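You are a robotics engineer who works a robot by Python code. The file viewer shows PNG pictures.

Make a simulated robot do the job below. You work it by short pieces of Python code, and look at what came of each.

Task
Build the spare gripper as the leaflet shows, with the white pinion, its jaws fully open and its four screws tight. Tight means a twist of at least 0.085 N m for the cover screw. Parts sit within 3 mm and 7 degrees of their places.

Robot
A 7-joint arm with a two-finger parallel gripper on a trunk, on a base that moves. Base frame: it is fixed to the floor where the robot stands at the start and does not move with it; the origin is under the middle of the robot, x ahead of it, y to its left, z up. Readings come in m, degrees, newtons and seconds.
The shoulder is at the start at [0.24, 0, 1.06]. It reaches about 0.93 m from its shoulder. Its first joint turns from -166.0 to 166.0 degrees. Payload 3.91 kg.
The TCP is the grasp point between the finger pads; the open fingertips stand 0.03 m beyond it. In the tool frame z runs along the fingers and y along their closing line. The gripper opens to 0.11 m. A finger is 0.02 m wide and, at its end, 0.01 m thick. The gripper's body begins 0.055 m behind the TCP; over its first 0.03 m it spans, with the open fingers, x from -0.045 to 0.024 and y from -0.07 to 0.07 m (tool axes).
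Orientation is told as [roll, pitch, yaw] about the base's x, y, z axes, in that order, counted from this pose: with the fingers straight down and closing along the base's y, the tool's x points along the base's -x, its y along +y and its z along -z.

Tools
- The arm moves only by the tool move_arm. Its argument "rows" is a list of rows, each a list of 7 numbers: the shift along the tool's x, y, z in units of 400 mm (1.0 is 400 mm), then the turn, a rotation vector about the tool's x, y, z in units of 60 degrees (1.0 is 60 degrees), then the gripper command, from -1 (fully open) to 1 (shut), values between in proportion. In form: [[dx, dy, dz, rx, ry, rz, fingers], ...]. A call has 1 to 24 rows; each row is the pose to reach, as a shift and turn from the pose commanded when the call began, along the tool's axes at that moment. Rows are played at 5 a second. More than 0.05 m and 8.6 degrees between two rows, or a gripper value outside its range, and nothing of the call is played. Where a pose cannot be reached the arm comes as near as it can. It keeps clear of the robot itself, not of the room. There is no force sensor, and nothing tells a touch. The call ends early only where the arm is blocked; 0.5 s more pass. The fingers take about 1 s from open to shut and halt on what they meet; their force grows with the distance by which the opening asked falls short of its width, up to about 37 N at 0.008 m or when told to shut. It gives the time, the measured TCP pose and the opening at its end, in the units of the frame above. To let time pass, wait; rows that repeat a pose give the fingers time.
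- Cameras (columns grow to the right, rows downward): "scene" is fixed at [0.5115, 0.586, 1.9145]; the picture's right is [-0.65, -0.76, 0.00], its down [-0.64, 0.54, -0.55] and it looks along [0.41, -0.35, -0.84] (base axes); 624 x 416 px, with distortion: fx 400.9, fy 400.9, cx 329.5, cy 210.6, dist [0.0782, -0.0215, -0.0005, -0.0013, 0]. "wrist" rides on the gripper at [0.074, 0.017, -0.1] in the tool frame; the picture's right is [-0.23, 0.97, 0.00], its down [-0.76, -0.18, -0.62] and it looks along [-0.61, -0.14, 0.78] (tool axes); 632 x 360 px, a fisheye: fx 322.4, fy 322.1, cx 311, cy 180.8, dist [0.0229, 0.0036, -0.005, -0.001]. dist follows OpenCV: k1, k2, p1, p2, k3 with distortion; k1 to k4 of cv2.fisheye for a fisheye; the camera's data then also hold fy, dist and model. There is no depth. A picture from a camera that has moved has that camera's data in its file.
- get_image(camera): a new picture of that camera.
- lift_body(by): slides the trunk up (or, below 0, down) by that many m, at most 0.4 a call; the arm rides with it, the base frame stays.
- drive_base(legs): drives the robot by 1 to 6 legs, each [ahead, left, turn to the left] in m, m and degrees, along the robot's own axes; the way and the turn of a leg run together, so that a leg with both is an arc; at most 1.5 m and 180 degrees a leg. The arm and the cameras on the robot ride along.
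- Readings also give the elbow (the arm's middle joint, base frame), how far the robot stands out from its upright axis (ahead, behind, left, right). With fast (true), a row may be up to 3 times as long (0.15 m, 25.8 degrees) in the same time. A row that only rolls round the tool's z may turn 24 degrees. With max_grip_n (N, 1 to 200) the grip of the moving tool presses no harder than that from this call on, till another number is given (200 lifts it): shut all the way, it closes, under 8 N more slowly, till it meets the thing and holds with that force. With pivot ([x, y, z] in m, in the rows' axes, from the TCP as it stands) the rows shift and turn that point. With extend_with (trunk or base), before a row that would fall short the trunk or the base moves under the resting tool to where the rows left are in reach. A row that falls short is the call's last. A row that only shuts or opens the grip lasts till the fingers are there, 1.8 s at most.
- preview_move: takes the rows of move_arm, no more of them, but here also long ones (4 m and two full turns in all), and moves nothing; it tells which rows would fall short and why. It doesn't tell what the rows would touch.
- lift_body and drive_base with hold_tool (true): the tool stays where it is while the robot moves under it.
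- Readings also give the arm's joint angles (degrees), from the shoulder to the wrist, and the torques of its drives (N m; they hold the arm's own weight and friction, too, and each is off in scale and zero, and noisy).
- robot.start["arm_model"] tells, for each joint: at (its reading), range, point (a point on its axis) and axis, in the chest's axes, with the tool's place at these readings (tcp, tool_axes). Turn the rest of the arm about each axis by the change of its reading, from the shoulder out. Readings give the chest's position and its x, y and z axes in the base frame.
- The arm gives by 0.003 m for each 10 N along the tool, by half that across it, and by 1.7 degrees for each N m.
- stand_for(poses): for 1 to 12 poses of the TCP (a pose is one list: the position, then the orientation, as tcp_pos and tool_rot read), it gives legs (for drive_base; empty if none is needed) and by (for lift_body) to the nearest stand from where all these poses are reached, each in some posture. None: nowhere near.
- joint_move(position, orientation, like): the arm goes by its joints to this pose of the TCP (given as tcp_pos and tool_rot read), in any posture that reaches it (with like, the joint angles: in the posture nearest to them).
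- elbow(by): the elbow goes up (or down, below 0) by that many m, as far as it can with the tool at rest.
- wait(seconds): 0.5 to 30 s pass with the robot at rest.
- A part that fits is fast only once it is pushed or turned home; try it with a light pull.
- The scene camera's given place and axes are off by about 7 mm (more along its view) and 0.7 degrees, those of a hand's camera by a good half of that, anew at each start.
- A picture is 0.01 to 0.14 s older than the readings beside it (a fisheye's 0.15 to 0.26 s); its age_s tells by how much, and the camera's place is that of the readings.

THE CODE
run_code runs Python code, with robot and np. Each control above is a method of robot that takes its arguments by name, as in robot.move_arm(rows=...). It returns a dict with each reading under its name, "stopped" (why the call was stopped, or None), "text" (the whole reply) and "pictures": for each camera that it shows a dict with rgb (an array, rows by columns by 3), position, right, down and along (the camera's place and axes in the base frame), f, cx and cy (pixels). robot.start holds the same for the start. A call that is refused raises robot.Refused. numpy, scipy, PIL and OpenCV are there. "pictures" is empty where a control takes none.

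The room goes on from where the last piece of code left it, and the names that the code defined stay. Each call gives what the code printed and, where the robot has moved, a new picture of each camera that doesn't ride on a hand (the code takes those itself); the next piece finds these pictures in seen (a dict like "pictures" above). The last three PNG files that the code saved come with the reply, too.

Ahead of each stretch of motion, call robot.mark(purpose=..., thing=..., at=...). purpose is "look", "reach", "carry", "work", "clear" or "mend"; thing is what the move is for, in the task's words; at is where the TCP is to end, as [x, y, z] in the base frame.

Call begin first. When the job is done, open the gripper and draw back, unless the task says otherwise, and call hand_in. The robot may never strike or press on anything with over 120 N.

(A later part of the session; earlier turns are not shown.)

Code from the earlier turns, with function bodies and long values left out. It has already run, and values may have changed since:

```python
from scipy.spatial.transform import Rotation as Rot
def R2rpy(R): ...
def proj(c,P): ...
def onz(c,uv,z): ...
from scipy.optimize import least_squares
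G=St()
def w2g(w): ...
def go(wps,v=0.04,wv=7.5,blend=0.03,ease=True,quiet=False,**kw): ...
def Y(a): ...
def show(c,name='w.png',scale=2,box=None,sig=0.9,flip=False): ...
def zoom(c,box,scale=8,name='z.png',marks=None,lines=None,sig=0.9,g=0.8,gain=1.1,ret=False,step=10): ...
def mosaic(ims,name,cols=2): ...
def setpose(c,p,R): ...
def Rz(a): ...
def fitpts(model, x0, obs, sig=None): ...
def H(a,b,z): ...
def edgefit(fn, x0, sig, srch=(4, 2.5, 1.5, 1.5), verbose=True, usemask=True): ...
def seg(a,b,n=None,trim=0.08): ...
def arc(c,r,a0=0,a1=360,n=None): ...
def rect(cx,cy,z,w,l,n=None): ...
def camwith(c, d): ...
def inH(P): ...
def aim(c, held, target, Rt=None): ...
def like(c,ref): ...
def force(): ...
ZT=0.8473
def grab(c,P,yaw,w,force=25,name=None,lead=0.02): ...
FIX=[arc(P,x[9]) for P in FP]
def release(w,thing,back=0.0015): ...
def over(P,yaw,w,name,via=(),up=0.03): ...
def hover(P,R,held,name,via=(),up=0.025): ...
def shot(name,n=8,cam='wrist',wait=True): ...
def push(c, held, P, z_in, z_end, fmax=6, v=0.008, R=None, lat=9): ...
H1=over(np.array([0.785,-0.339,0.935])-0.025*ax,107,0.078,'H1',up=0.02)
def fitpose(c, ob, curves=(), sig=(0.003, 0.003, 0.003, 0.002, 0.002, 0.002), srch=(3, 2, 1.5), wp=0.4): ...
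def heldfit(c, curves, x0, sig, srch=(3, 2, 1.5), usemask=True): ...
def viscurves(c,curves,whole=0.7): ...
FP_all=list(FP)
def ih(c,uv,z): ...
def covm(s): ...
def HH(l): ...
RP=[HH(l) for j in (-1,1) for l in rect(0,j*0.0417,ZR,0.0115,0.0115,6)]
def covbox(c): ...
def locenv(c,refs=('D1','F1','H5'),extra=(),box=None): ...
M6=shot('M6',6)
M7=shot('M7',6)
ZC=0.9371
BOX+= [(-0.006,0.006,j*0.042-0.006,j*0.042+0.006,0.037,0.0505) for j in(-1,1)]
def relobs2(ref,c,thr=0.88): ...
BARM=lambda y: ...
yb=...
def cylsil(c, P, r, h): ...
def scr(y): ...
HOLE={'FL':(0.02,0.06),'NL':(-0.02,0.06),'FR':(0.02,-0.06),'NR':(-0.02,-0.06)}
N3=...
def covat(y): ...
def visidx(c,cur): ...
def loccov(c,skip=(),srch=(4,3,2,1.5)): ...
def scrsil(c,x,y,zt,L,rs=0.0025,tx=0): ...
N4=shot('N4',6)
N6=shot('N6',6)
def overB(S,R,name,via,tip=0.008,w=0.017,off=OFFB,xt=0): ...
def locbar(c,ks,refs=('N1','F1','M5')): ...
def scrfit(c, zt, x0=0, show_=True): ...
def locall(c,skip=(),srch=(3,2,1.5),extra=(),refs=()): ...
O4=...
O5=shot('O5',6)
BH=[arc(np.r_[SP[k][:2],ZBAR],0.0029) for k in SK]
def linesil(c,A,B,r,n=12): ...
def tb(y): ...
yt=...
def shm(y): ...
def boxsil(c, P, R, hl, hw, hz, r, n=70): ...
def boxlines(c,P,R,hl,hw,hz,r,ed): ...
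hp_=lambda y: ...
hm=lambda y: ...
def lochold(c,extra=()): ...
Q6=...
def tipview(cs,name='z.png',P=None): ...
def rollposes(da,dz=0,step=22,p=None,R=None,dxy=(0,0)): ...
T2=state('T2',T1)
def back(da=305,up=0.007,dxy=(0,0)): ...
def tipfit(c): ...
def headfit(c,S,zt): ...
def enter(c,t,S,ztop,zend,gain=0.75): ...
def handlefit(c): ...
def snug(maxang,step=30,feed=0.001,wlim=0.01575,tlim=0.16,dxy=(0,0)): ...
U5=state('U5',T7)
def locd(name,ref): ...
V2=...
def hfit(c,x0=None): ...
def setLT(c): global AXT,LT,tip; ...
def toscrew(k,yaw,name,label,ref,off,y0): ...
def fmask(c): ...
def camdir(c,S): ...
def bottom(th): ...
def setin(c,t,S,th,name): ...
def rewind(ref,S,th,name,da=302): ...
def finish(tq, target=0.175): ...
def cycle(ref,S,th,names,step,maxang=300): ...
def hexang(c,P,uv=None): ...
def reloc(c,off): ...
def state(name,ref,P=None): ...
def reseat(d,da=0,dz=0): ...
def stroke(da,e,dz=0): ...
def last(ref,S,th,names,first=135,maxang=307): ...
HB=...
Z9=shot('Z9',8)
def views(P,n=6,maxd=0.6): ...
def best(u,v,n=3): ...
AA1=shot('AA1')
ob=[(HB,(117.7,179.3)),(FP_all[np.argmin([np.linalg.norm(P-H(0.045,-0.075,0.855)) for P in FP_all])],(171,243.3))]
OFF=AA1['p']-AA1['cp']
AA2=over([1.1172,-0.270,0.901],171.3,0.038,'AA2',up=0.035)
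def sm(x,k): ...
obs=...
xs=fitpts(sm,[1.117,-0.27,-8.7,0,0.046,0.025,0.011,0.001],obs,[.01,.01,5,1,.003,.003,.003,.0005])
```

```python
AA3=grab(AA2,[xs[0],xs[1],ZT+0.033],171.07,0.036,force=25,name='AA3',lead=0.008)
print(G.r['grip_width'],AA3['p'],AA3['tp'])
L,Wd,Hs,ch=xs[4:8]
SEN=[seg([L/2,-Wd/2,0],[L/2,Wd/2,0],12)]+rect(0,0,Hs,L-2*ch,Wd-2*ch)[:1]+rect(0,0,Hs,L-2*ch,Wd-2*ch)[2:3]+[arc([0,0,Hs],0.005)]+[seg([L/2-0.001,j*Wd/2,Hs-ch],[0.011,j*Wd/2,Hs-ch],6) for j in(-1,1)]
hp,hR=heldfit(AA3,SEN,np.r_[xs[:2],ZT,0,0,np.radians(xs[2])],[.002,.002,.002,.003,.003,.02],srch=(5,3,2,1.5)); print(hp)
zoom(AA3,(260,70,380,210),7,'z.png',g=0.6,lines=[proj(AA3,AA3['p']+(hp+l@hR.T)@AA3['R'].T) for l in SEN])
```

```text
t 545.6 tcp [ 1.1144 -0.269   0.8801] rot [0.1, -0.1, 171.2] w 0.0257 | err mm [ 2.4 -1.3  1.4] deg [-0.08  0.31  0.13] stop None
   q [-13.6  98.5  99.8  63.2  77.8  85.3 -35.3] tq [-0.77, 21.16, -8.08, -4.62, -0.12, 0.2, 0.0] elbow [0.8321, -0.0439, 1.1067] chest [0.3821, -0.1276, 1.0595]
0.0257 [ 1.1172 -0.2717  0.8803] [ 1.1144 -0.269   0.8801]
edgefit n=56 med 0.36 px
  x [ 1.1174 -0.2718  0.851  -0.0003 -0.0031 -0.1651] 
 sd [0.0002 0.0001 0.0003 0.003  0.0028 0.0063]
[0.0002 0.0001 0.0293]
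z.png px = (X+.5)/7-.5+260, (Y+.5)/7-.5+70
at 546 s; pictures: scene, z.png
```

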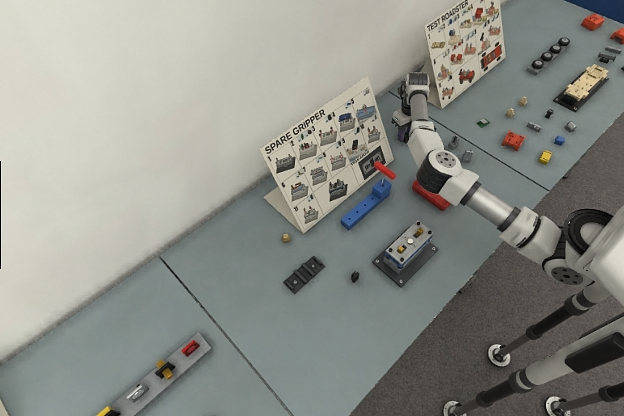

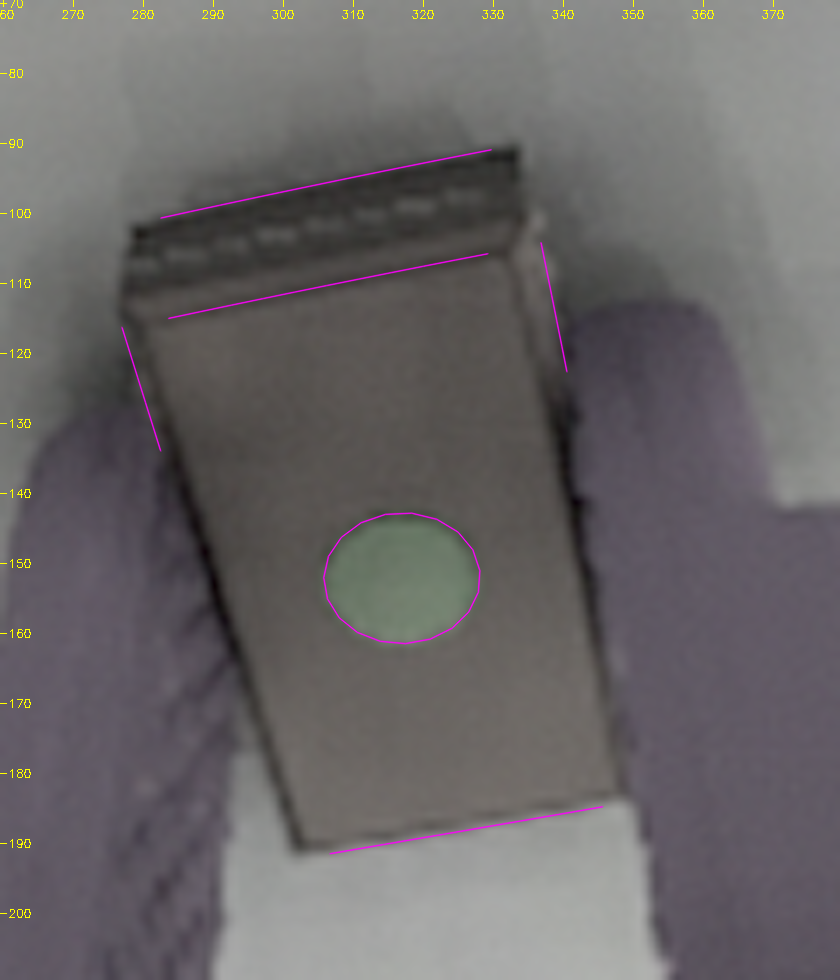

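```python
obs3=[((1,1,0),(278.7,101.8)),((1,-1,0),(333.7,90.3)),((1,1,1),(277,112.5)),((1,-1,1),(335,100.5)),((1,1,2),(280,115.7)),((1,-1,2),(332,105.3)),((-1,-1,2),(346.5,184.3)),((-1,1,2),(303,191.3)),((0,0,2),(317,152.0))]
def f(z):
    x=z[:8]; r=[]
    c2=camwith(AA2,np.r_[0,0,z[8],0,0,0]); c3=camwith(AA3,np.r_[z[9:12],0,0,z[12]])
    for _,k,uv in obs: r+=list((proj(c2,sm(x,k))[0]-uv)/0.35)
    for k,uv in obs3: r+=list((proj(c3,sm(x,k))[0]-uv)/0.35)
    r+=[x[3],(x[5]-0.0259)/0.00025,(0.9026+z[8]-0.9025)/0.0012,(AA3['p'][2]+z[11]-0.8786)/0.0012,z[9]/0.001,z[10]/0.001,z[12]/0.02]
    return np.array(r)
r=least_squares(f,np.r_[xs,0,0,0,0,0],x_scale='jac'); z=r.x; print(z[4:]*1e3,np.sqrt(np.diag(np.linalg.pinv(r.jac.T@r.jac)))[4:]*1e3,np.abs(r.fun).max())
c3=camwith(AA3,np.r_[z[9:12],0,0,z[12]]); pT=AA3['p']+z[9:12]; RT3=Rz(np.degrees(z[12]))@AA3['R']
hold=RT3.T@(np.r_[z[:2],ZT]-pT); print('hold',hold,'yaw in tool',z[2]+180-R2rpy(RT3)[2])
L,Wd,Hs,ch=z[4:8]; hold[1]=-0.0001
```

```text
[45.6066 25.5673 12.5112  1.4118  0.4826  1.0017 -0.5469 -0.9625 17.5375] [0.2763 0.147  0.2594 0.0576 0.8388 0.242  0.118  0.7346 3.662 ] 3.172965633369651
hold [-0.0014 -0.0004  0.032 ] yaw in tool -0.9957045445826225
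at 546 s; pictures: none, as the robot has not moved
```

```python
hold=np.array([-0.001,-0.0002,0.0314]); CC0=H(-0.0003,-0.0004,ZC)
robot.mark(purpose='carry',thing='sensor',at=list(CC0+[0,0,0.0314]))
p0=G.p.copy(); OFF=np.array([0.004,-0.002,0.001])
AA4=hover(CC0+[0,0,0.0105],184.6,hold,'AA4',via=[(p0+[0,0,0.02],None,None,0.02),(p0+[-0.03,0.005,0.09],None),(np.array([0.91,-0.17,1.02]),Y(177)),(np.array([0.80,0.03,1.015]),Y(184))],up=0.022)
show(AA4,'w.png')
```

```text
t 550.3 tcp [0.7821 0.0688 0.9835] rot [0.0, -0.1, -175.4] w 0.0257 | err mm [ 1.2 -3.8  5.5] deg [-0.01  0.1   0.  ] stop None
   q [-94.  100.3  72.8 128.2  71.2  96.9 -37.3] tq [-0.31, 12.5, -7.72, -5.47, 0.0, 0.2, 0.05] elbow [0.4652, 0.233, 1.1365] chest [0.3824, -0.128, 1.0608]
at 551 s; pictures: scene, w.png
```

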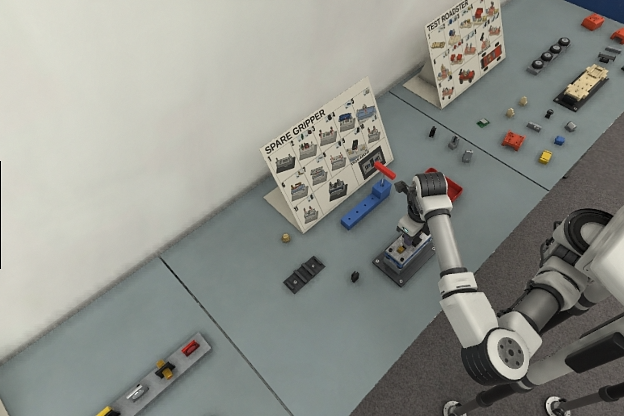

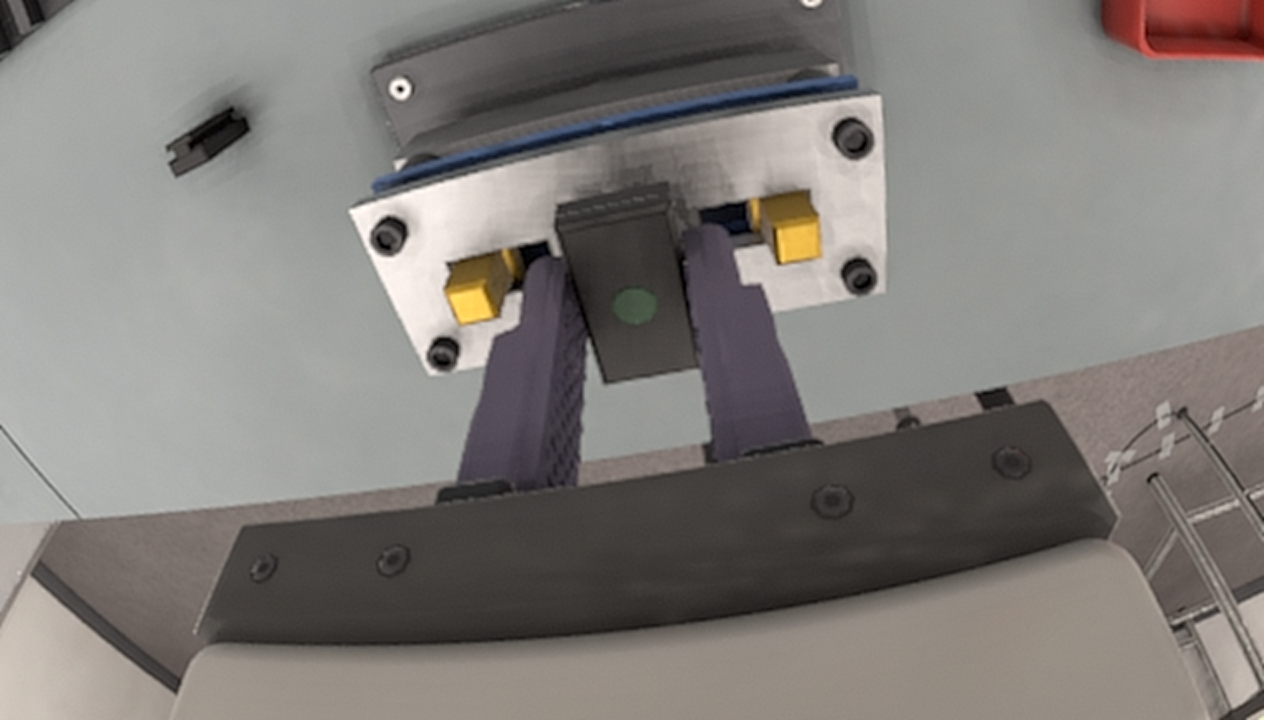

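```python
def senbox(c):
    q=inH(c['p']+c['R']@hold); return (q[0]-0.023,q[0]+0.023,q[1]-0.013,q[1]+0.013,q[2],q[2]+0.0125)
def locS(c,box,srch=(5,4,3,2,1.5),skip=(4,5,6,7)):
    BOX.append(box); 
    try: locall(c,skip=skip,srch=srch)
    finally: BOX.pop()
setpose(AA4,AA4['tp']+[0.002,0,-0.0015],AA4['cR']); locS(AA4,senbox(AA4)); print(np.round(inH(AA4['p']+AA4['R']@hold)*1e3,2))
zoom(AA4,(160,0,460,200),4,'z.png',lines=[proj(AA4,l) for l in AA4['cv']])
HEADS=[l for a,b in HOLE.values() for l in cylsil(AA4,H(a-0.0003,b-0.0003,ZC+0.006),0.0045,0.006)]
zoom(AA4,(160,30,460,200),4,'z2.png',lines=[proj(AA4,l) for l in HEADS+RP])
```

```text
pose: 0 pts 177 edge, med 1.28 px, sd mm [0.05 0.09 0.07] tool [0.7837 0.0694 0.9827] [  -0.1    0.1 -175.3] -cmd [ 2.8 -3.3  4.7] [ 0.11 -0.09  0.1 ]
[-1.53 -1.52 51.23]
z.png px = (X+.5)/4-.5+160, (Y+.5)/4-.5+0
z2.png px = (X+.5)/4-.5+160, (Y+.5)/4-.5+30
at 551 s; pictures: z.png, z2.png
```

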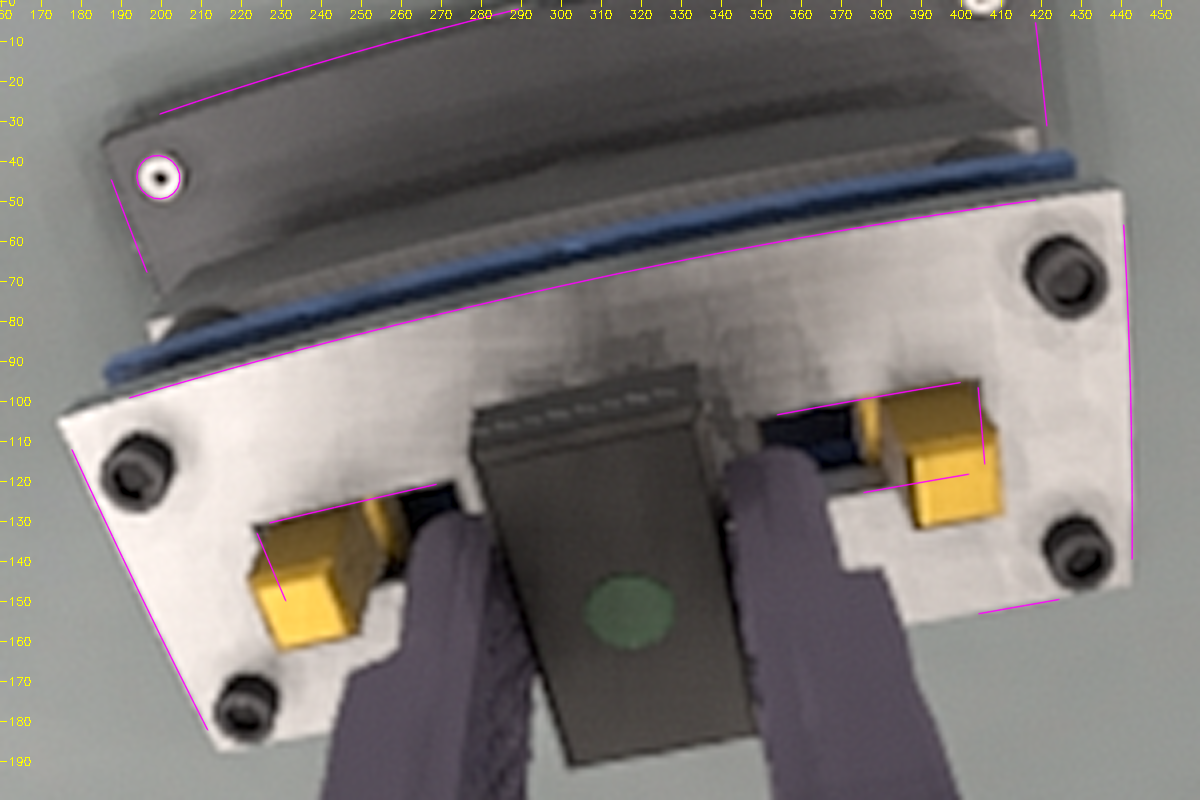

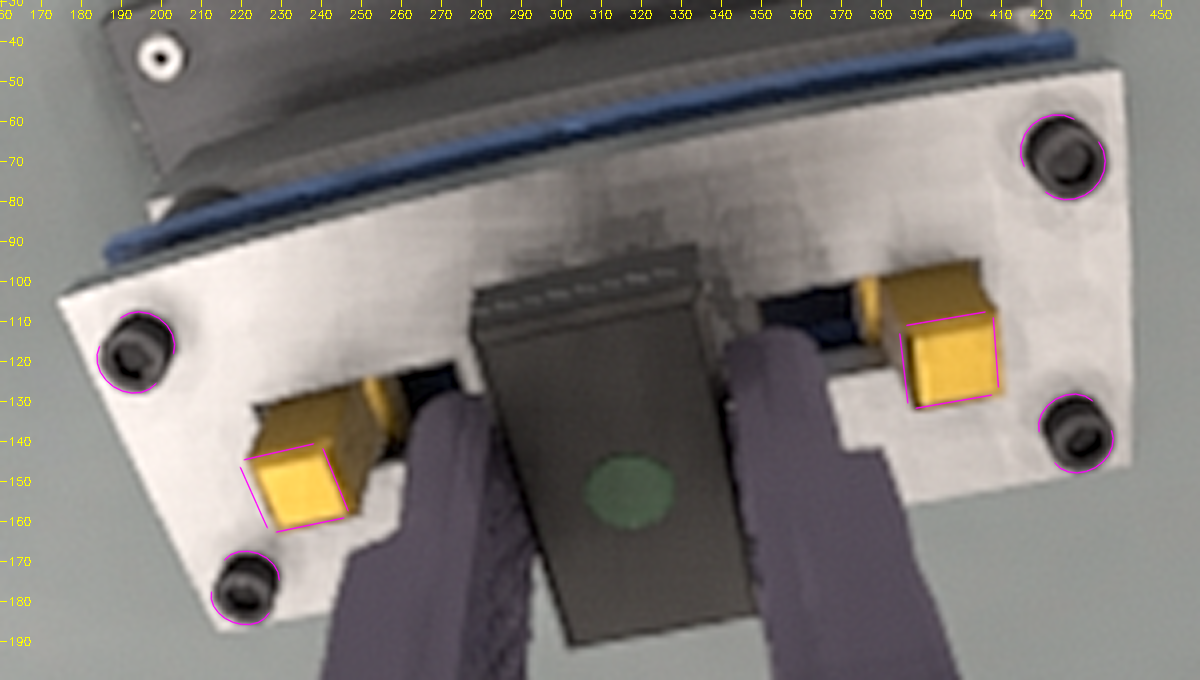

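```python
p1,R1=aim(AA4,hold,CC0+[0,0,0.0075],Y(184.65)); p1[:2]=G.p[:2]+(p1-G.p)[:2]*0.8
go([(p1+[0,0,0.002],R1,None,0.006),(p1,None,None,0.004)],blend=0.001,quiet=True)
AA5=shot('AA5',8); like(AA5,AA4); locS(AA5,senbox(AA5)); print(np.round(inH(AA5['p']+AA5['R']@hold)*1e3,2))
SEN=[seg([L/2,-Wd/2,0],[L/2,Wd/2,0],12)]+rect(0,0,Hs,L-2*ch,Wd-2*ch)+[arc([0,0,Hs],0.005)]
def senl(c): return [proj(c,c['p']+c['R']@hold+l@Rz(R2rpy(c['R'])[2]-180).T) for l in SEN]
zoom(AA5,(260,70,380,210),6,'z.png',g=0.6,lines=senl(AA5))
```

```text
pose: 0 pts 176 edge, med 0.56 px, sd mm [0.05 0.09 0.06] tool [0.7841 0.0705 0.9755] [   0.02    0.02 -175.34] -cmd [ 2.2 -3.2  4.1] [ 0.09 -0.11  0.1 ]
[-1.14 -0.52 44.03]
z.png px = (X+.5)/6-.5+260, (Y+.5)/6-.5+70
at 552 s; pictures: scene, z.png
```

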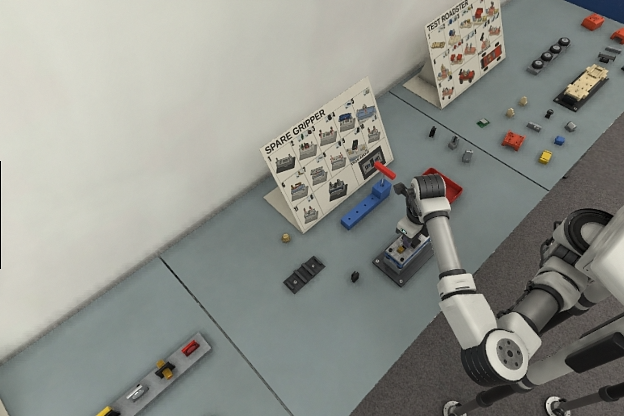

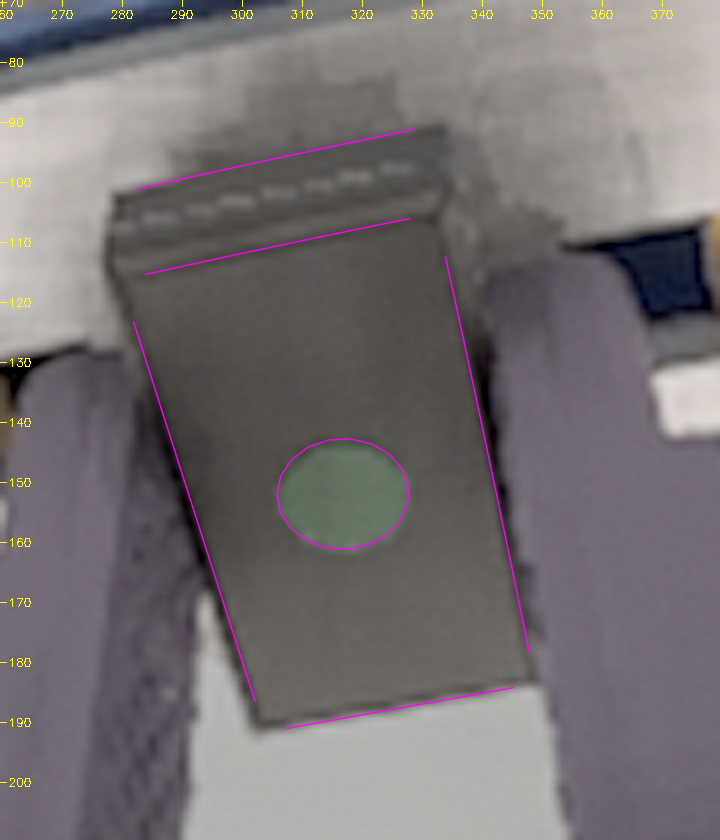

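```python
ok=push(AA5,hold,CC0+[0,0,0.0052],ZC+0.002,None,fmax=4); print(ok)
AA6=shot('AA6',8); like(AA6,AA5); locS(AA6,senbox(AA6)); print(np.round(inH(AA6['p']+AA6['R']@hold)*1e3,2))
zoom(AA6,(260,70,380,210),6,'z.png',g=0.6,lines=senl(AA6))
```

```text
push N [-0.8 -2.3 -7.9] dtq [ 0.9  -0.84  2.73  1.68 -0.45 -0.13 -0.04]
LOAD: stopping here
t 552.9 tcp [0.7829 0.07   0.9748] rot [0.0, 0.1, -175.3] w 0.0257 | err mm [ 0.2 -3.8  8.4] deg [ 0.12 -0.19  0.15] stop None
   q [-94.   99.6  74.1 128.5  72.5  96.2 -37.2] tq [-0.65, 12.09, -4.82, -3.98, 0.09, 0.34, -0.02] elbow [0.4645, 0.2342, 1.1304] chest [0.382, -0.1282, 1.061]
False
pose: 0 pts 175 edge, med 2.61 px, sd mm [0.05 0.09 0.06] tool [0.7847 0.0704 0.9738] [  -0.14    0.15 -175.25] -cmd [ 2.  -3.4  7.4] [ 0.26 -0.23  0.2 ]
[-0.46 -0.53 42.39]
z.png px = (X+.5)/6-.5+260, (Y+.5)/6-.5+70
at 553 s; pictures: scene, z.png
```

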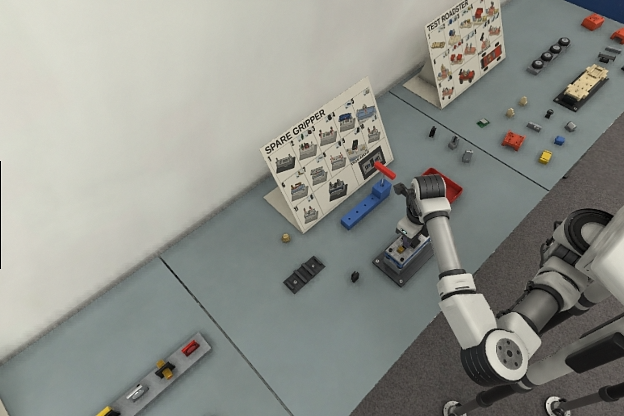

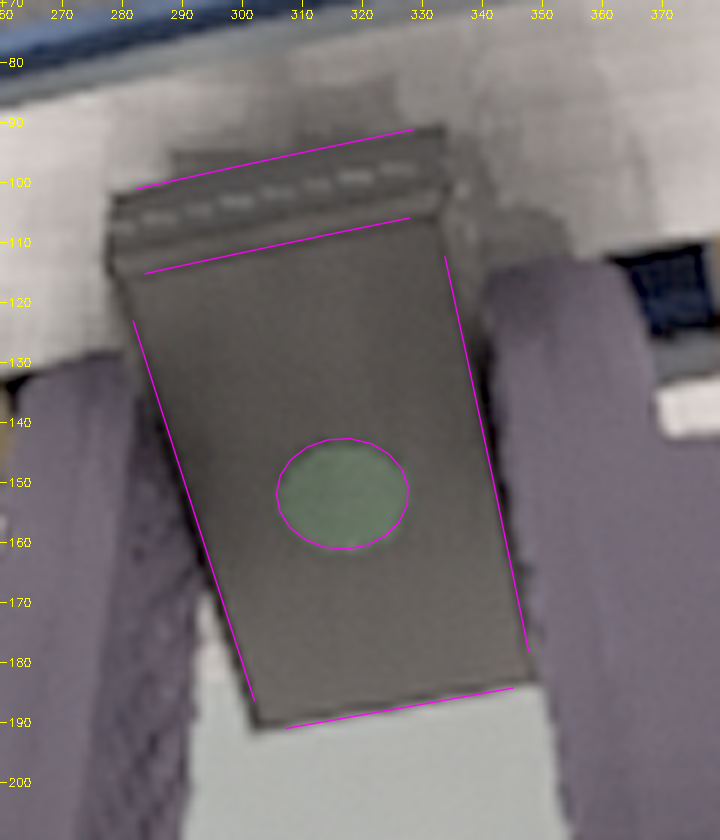

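```python
cams=[M6,M7,N3,N4,N6,O4,O5,V2,T2,Q6,U5]
def hubm(y): return [(c,proj(c,l)) for c in (N3,N6,O4,V2,T2,Q6,M7) for l in [cylsil(c,H(y[0],y[1],y[2]),y[3],0.004)[0]]]
yhub=edgefit(hubm,[0,0,0.942,0.0077],[.001,.001,.002,.0005],srch=(2,1.5,1.2))
ims=[]
for c in (M7,N3,O4,V2,T2,Q6):
    u=proj(c,H(0,0,0.94))[0]; hw=45 if c in (M7,N3,O4) else 30
    ims.append(zoom(c,(u[0]-hw,max(0,u[1]-hw),u[0]+hw,max(0,u[1]-hw)+2*hw),540//(2*hw),ret=True,lines=[proj(c,arc(H(yhub[0],yhub[1],yhub[2]),yhub[3]))]+[proj(c,arc(H(-0.0003+i*0.0172,-0.0004,ZC+0.0053),0.0018)) for i in(-1,1)],g=1.0))
mosaic(ims,'z.png',3)
```

```text
edgefit n=67 med 0.22 px
  x [-0.0002 -0.      0.9391  0.0078] 
 sd [0.0001 0.0001 0.0003 0.0001]
Traceback (most recent call last):
  File "code205", line 6, in <module>
    u=proj(c,H(0,0,0.94))[0]; hw=45 if c in (M7,N3,O4) else 30
                                       ^^^^^^^^^^^^^^^
ValueError: The truth value of an array with more than one element is ambiguous. Use a.any() or a.all()
at 553 s; pictures: none, as the robot has not moved
```

```python
ims=[]
for c,hw in ((M7,45),(N3,45),(O4,45),(V2,30),(T2,30),(Q6,30)):
    u=proj(c,H(0,0,0.94))[0]
    ims.append(zoom(c,(u[0]-hw,max(0,u[1]-hw),u[0]+hw,max(0,u[1]-hw)+2*hw),540//(2*hw),ret=True,lines=[proj(c,arc(H(yhub[0],yhub[1],yhub[2]),yhub[3]))]+[proj(c,arc(H(-0.0003+i*0.0172,-0.0004,ZC+0.0053),0.0018)) for i in(-1,1)],g=1.0))
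mosaic(ims,'z.png',3)
```

```text
at 553 s; pictures: z.png
```

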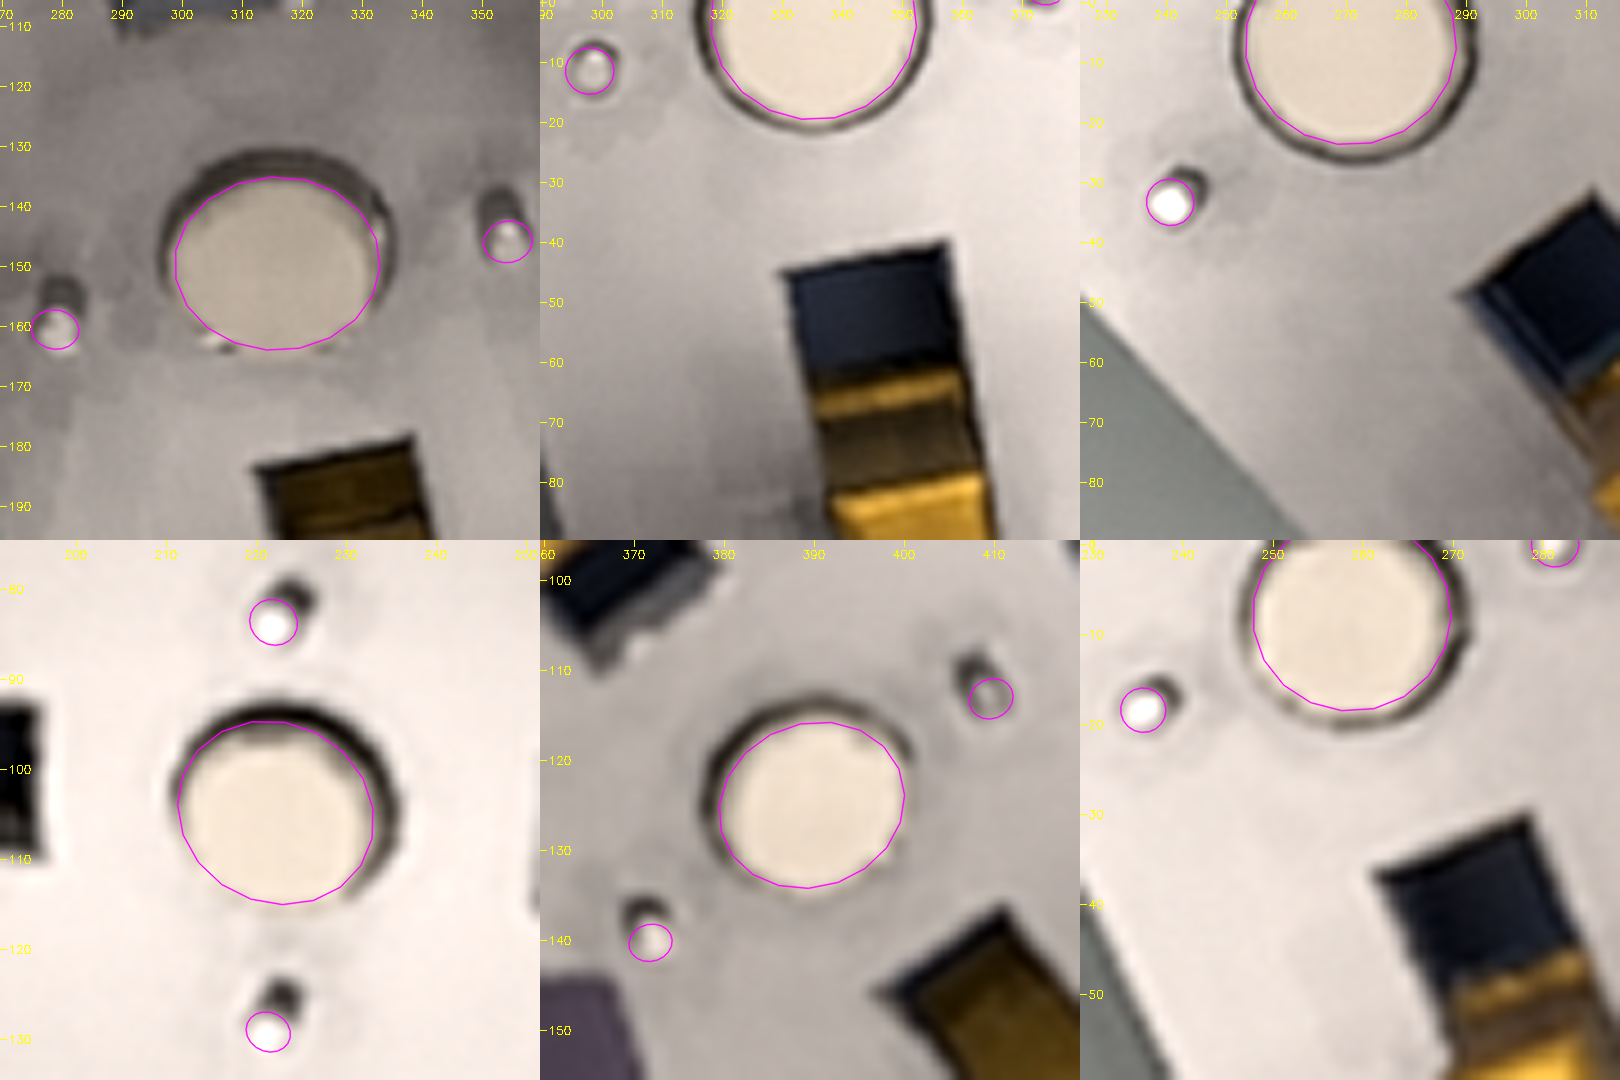

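```python
p=G.p.copy(); d=np.array([0.0005,0.0005,0])
go([(p+[0,0,0.005],None,None,0.004),(p+d+[0,0,0.005],None,None,0.002),(p+d+[0,0,0.0],None,None,0.0025)],blend=0.0003,quiet=True); F=force()
AA7=shot('AA7',8); like(AA7,AA5); locS(AA7,senbox(AA7)); print(np.round(inH(AA7['p']+AA7['R']@hold)*1e3,2))
zoom(AA7,(260,70,380,210),6,'z.png',g=0.6,lines=senl(AA7))
```

```text
push N [-0.4 -2.7 -6.6] dtq [ 0.95 -1.32  2.05  1.27 -0.5  -0.24  0.01]
pose: 0 pts 176 edge, med 1.82 px, sd mm [0.04 0.08 0.06] tool [0.7849 0.0706 0.9721] [  -0.07    0.14 -175.25] -cmd [ 1.7 -3.8  5.7] [ 0.19 -0.22  0.2 ]
[-0.21 -0.43 40.67]
z.png px = (X+.5)/6-.5+260, (Y+.5)/6-.5+70
at 555 s; pictures: scene, z.png
```

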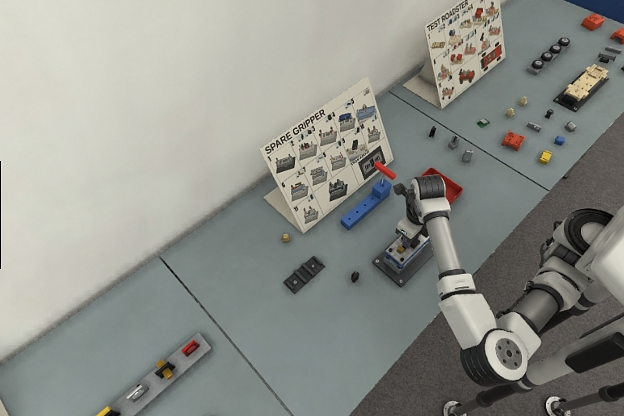

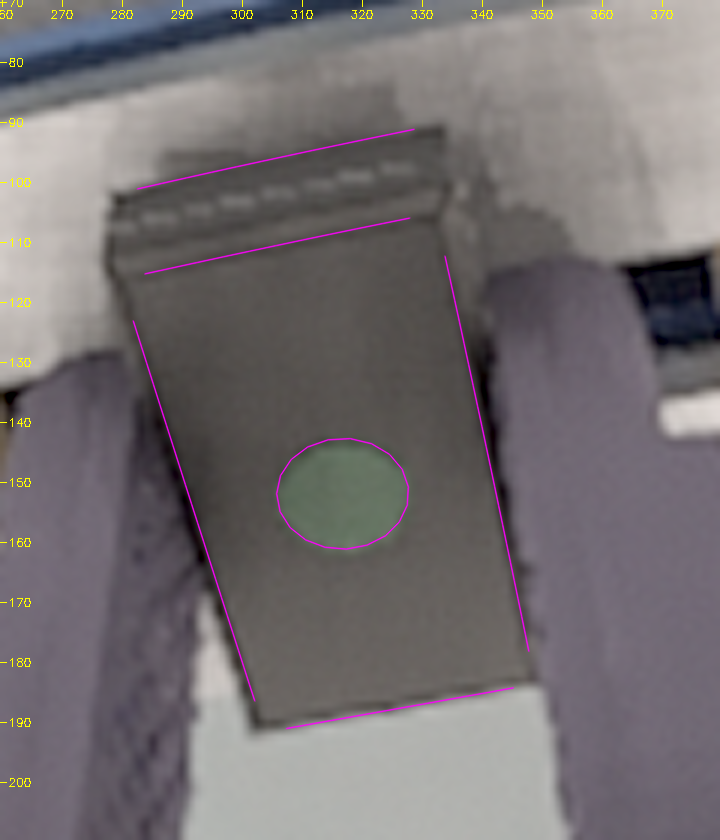

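```python
p=G.p.copy()
go([(p+[0,0.0005,-0.001],None,None,0.002),(p+[0,0.0005,-0.004],None,None,0.0025)],blend=0.0003,quiet=True); F=force()
AA8=shot('AA8',8); like(AA8,AA7); locS(AA8,senbox(AA8)); print(np.round(inH(AA8['p']+AA8['R']@hold)*1e3,2))
zoom(AA8,(260,70,380,210),6,'z.png',g=0.6,lines=senl(AA8))
```

```text
push N [ -0.8   1.2 -11.5] dtq [-0.18 -1.51  3.89  0.96  0.11  0.32  0.08]
pose: 0 pts 176 edge, med 0.90 px, sd mm [0.04 0.08 0.06] tool [0.7849 0.0705 0.9693] [  -0.05    0.2  -175.29] -cmd [ 1.7 -4.3  6.9] [ 0.18 -0.28  0.16]
[-0.2  -0.48 37.84]
z.png px = (X+.5)/6-.5+260, (Y+.5)/6-.5+70
at 557 s; pictures: scene, z.png
```

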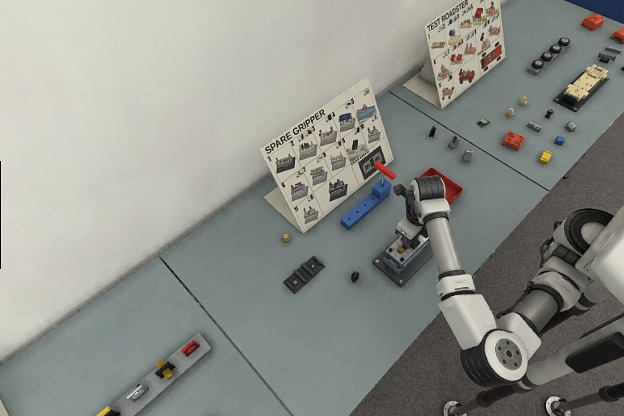

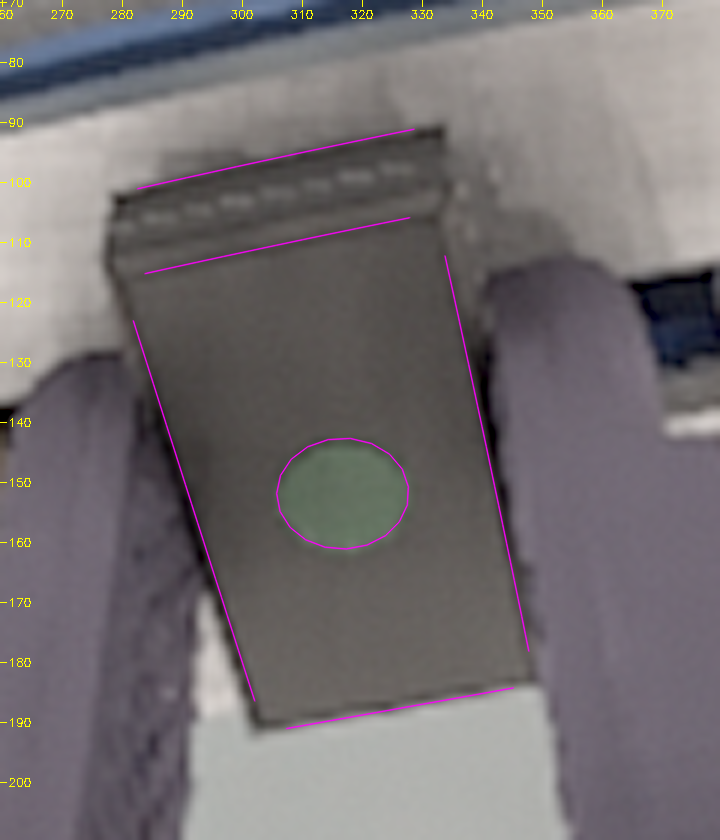

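```python
go([(G.p+[0,0,-0.0035],None,None,0.0025)],quiet=True); F=force()
AA9=shot('AA9',8); like(AA9,AA8); setpose(AA9,AA9['p']+[0,0,0.003],AA9['R']); locS(AA9,senbox(AA9)); print(np.round(inH(AA9['p']+AA9['R']@hold)*1e3,2))
zoom(AA9,(260,70,380,210),6,'z.png',g=0.6,lines=senl(AA9))
```

```text
push N [  1.4  -0.7 -19.4] dtq [ 0.43 -3.1   6.01  1.7   0.04 -0.32  0.06]
pose: 0 pts 176 edge, med 0.43 px, sd mm [0.04 0.08 0.06] tool [0.7849 0.0705 0.9693] [  -0.08    0.24 -175.28] -cmd [ 1.7 -4.3 10.4] [ 0.21 -0.32  0.17]
[-0.18 -0.47 37.83]
z.png px = (X+.5)/6-.5+260, (Y+.5)/6-.5+70
at 558 s; pictures: scene, z.png
```

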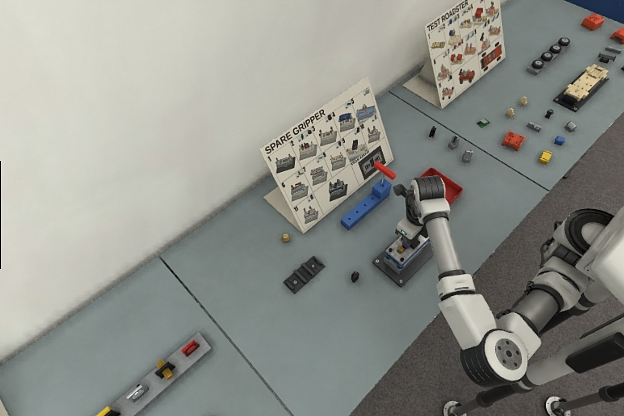

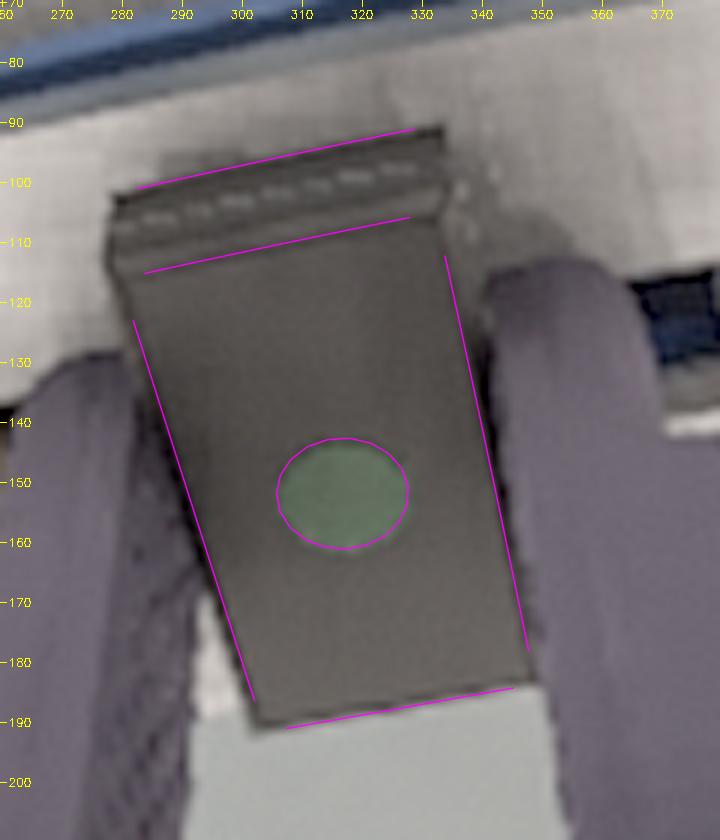

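```python
go([(G.p+[0,0,0.0078],None,None,0.004)],quiet=True); F=force()
AB1=shot('AB1',8); like(AB1,AA9); setpose(AB1,AA9['p']+[0,0,0.0003],AB1['R']); locS(AB1,senbox(AB1)); print(np.round(inH(AB1['p']+AB1['R']@hold)*1e3,2))
# the fingers (parts) from the pictures taken so far
F1P=np.array([0.905,-0.36,0.87]); F2P=np.array([0.98,-0.37,0.87])
ims=[zoom(c,(u[0]-45,u[1]-45,u[0]+45,u[1]+45),6,ret=True,g=0.8) for c,P in((AA1,F1P),(Z9,F1P),(H1,F1P),(AA1,F2P),(Z9,F2P),(H1,F2P)) for u in [proj(c,P)[0]]]
mosaic(ims,'z.png',3)
```

```text
push N [ 0.4 -1.   0.5] dtq [ 0.27  0.41 -0.07  0.21 -0.13 -0.24 -0.03]
pose: 0 pts 179 edge, med 0.20 px, sd mm [0.04 0.08 0.06] tool [0.7849 0.0705 0.9693] [  -0.13    0.19 -175.28] -cmd [ 1.7 -4.4  2.6] [ 0.26 -0.26  0.16]
[-0.2  -0.5  37.83]
at 560 s; pictures: scene, z.png
```

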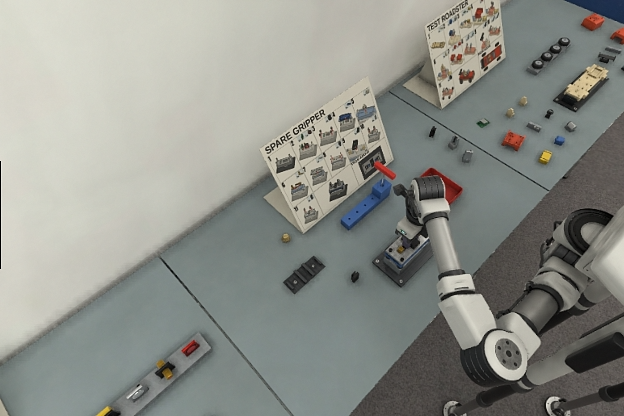

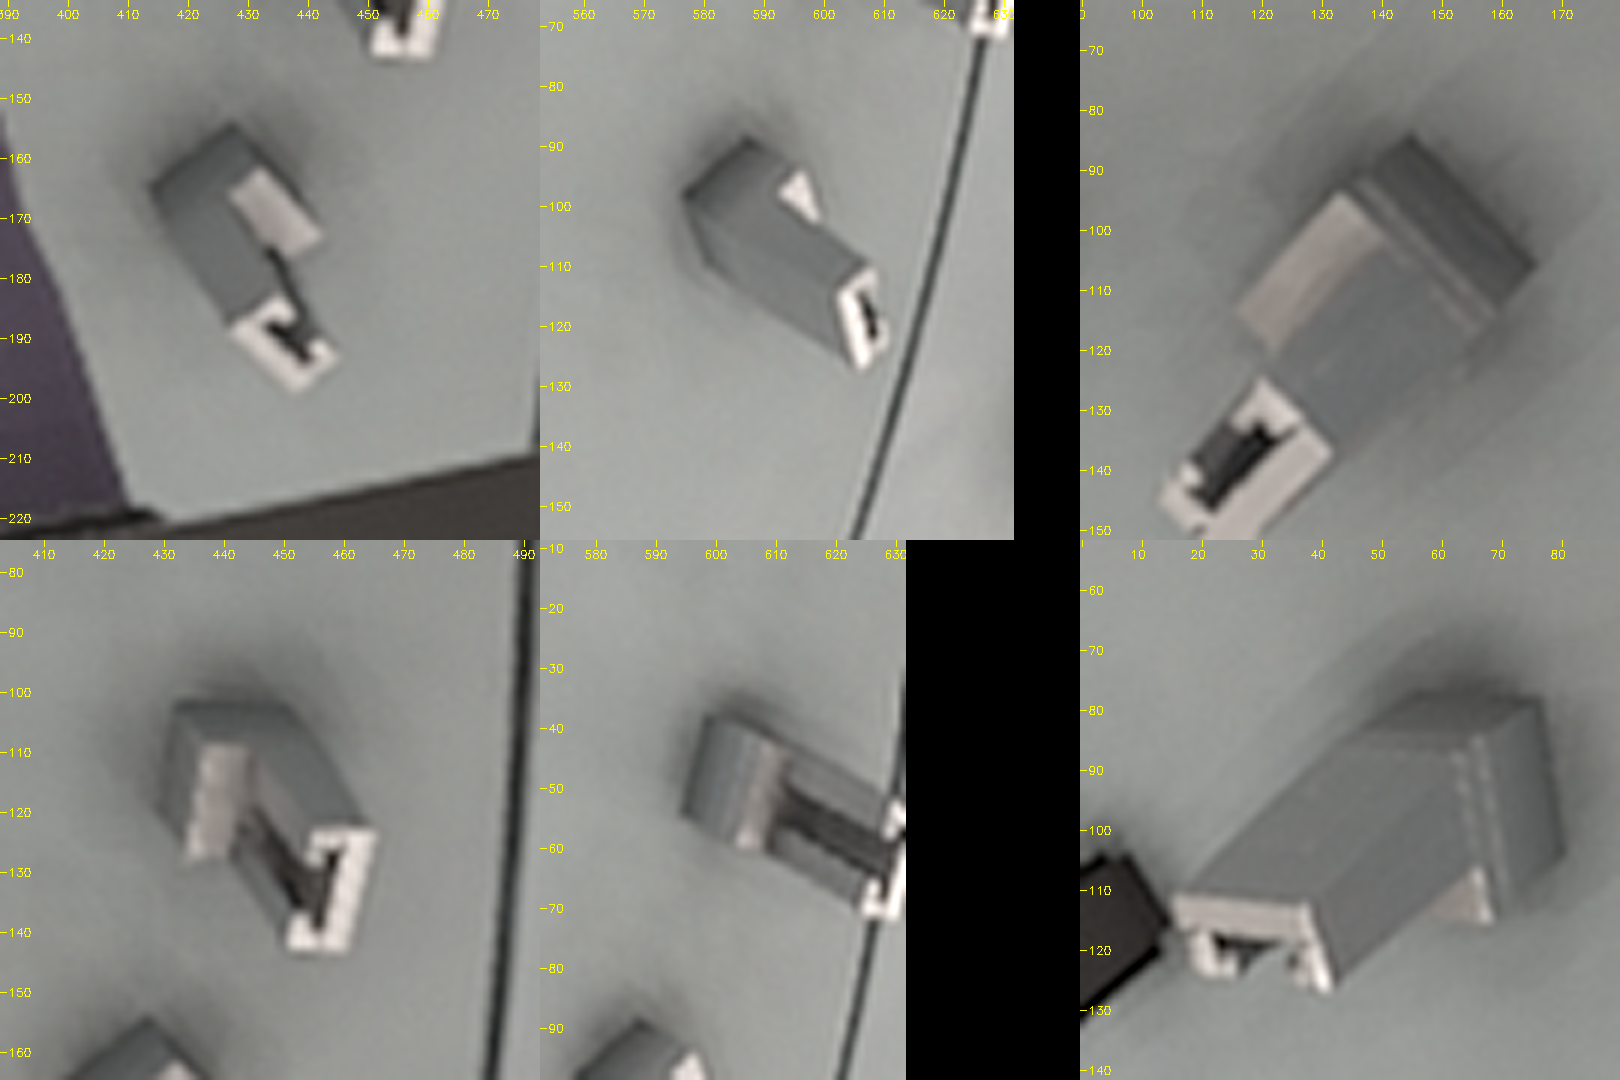

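```python
def fm(x,i,k):
    B,Wb,hb,uf,ub,Wt,Ht=x[6:13]; lev,fb,s=k
    p={'b':[fb*B/2,s*Wb/2,0],'l':[fb*B/2,s*Wb/2,hb],'t':[uf if fb>0 else ub,s*Wt/2,Ht]}[lev]
    return np.r_[x[3*i:3*i+2],ZT]+Rz(x[3*i+2])@p
FO=[(AA1,0,('b',-1,1),(413.5,165)),(AA1,0,('b',1,1),(427.3,154)),(AA1,0,('l',1,1),(432,161.5)),(AA1,0,('l',1,-1),(442,173)),(AA1,0,('t',-1,1),(427,188.3)),(AA1,0,('t',1,1),(435,182.7)),(AA1,0,('t',1,-1),(445,193.3)),(AA1,0,('t',-1,-1),(438.5,198.7)),
(H1,0,('b',1,-1),(145,84)),(H1,0,('b',-1,-1),(165.5,106)),(H1,0,('l',1,-1),(133,93.5)),(H1,0,('l',1,1),(116,114)),(H1,0,('t',1,-1),(120,124.5)),(H1,0,('t',-1,-1),(131.5,137)),(H1,0,('t',-1,1),(113.5,156)),(H1,0,('t',1,1),(103,144.5)),
(Z9,0,('b',-1,1),(576,98)),(Z9,0,('b',1,1),(587.5,88.3)),(Z9,0,('t',-1,1),(602,113.5)),(Z9,0,('t',1,1),(607.5,109.3)),(Z9,0,('t',-1,-1),(606,127)),
(AA1,1,('b',1,-1),(431.5,102)),(AA1,1,('b',-1,-1),(450,101.5)),(AA1,1,('b',1,1),(428,120)),(AA1,1,('l',1,-1),(436.5,109)),(AA1,1,('l',1,1),(434,127.5)),(AA1,1,('t',1,-1),(455,123)),(AA1,1,('t',-1,-1),(465.5,123)),(AA1,1,('t',-1,1),(460.5,143)),(AA1,1,('t',1,1),(450.5,142.5)),
(H1,1,('b',-1,1),(76,78)),(H1,1,('b',1,1),(80.5,104)),(H1,1,('l',1,1),(67.5,115)),(H1,1,('t',-1,-1),(15,111)),(H1,1,('t',-1,1),(37.5,112.5)),(H1,1,('t',1,1),(41.5,126.5)),
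(Z9,1,('b',1,-1),(598.5,38)),(Z9,1,('b',1,1),(594,54)),(Z9,1,('l',1,-1),(607,44.5)),(Z9,1,('l',1,1),(603.5,60))]
def f(z):
    cs={id(AA1):AA1,id(H1):camwith(H1,np.r_[z[13:16],0,0,0]),id(Z9):camwith(Z9,np.r_[z[16:19],0,0,0])}
    return np.r_[np.concatenate([(proj(cs[id(c)],fm(z,i,k))[0]-uv)/0.5 for c,i,k,uv in FO]),z[13:19]/[.003,.003,.001,.002,.002,.001]]
r=least_squares(f,np.r_[0.905,-0.36,-55,0.98,-0.37,75,0.018,0.02,0.014,0.003,-0.006,0.019,0.045,np.zeros(6)],x_scale='jac',loss='soft_l1'); zf=r.x
print(zf[:6],'\nB,Wb,hb,uf,ub,Wt,Ht',np.round(zf[6:13]*1e3,1),np.round(zf[13:]*1e3,1),np.round(np.abs(r.fun).max()*.5,1),np.median(np.abs(r.fun))*.5)
```

```text
[  0.9104  -0.3558 -51.1462   0.9791  -0.3686  84.249 ] 
B,Wb,hb,uf,ub,Wt,Ht [21.5 21.4 17.4  3.1 -7.  22.1 47.3] [ 1.1 -4.4  0.5  0.6 -1.5  1.1] 1.9 0.19201628135994042
at 560 s; pictures: none, as the robot has not moved
```

```python
BOX.append((-0.0231,0.0225,-0.0133,0.0125,0.037,0.0497))
release(0.033,'sensor',-0.0008)
robot.mark(purpose='reach',thing='left finger',at=[zf[0],zf[1],ZT+0.040])
p0=G.p.copy(); OFF=np.array([0.0035,-0.003,0.002])
AB2=over([zf[0],zf[1],ZT+0.0473+0.040],zf[2]+180,0.036,'AB2',via=[(p0+[0,0,0.025],None,None,0.025),(p0+[0.012,-0.04,0.045],Y(180),w2g(0.036)),(np.array([0.885,-0.28,0.995]),Y(137))],up=0.03)
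show(AB2,'w.png'); zoom(AB2,(260,40,380,180),7,'z.png',g=0.9,marks=[proj(AB2,fm(zf,0,(l,fb,s)))[0] for l in 'blt' for fb in(-1,1) for s in(-1,1)])
```

```text
t 564.0 tcp [ 0.9078 -0.3555  0.9358] rot [0.1, -0.1, 129.1] w 0.0356 | err mm [ 0.9 -2.7  3.2] deg [0.01 0.14 0.25] stop None
   q [-20.4 104.5  89.2 105.1  75.6  87.1 -29.2] tq [-1.14, 15.36, -9.12, -4.51, -0.05, 0.09, -0.04] elbow [0.8129, -0.0072, 1.1502] chest [0.3821, -0.1262, 1.0593]
z.png px = (X+.5)/7-.5+260, (Y+.5)/7-.5+40
at 565 s; pictures: scene, w.png, z.png
```

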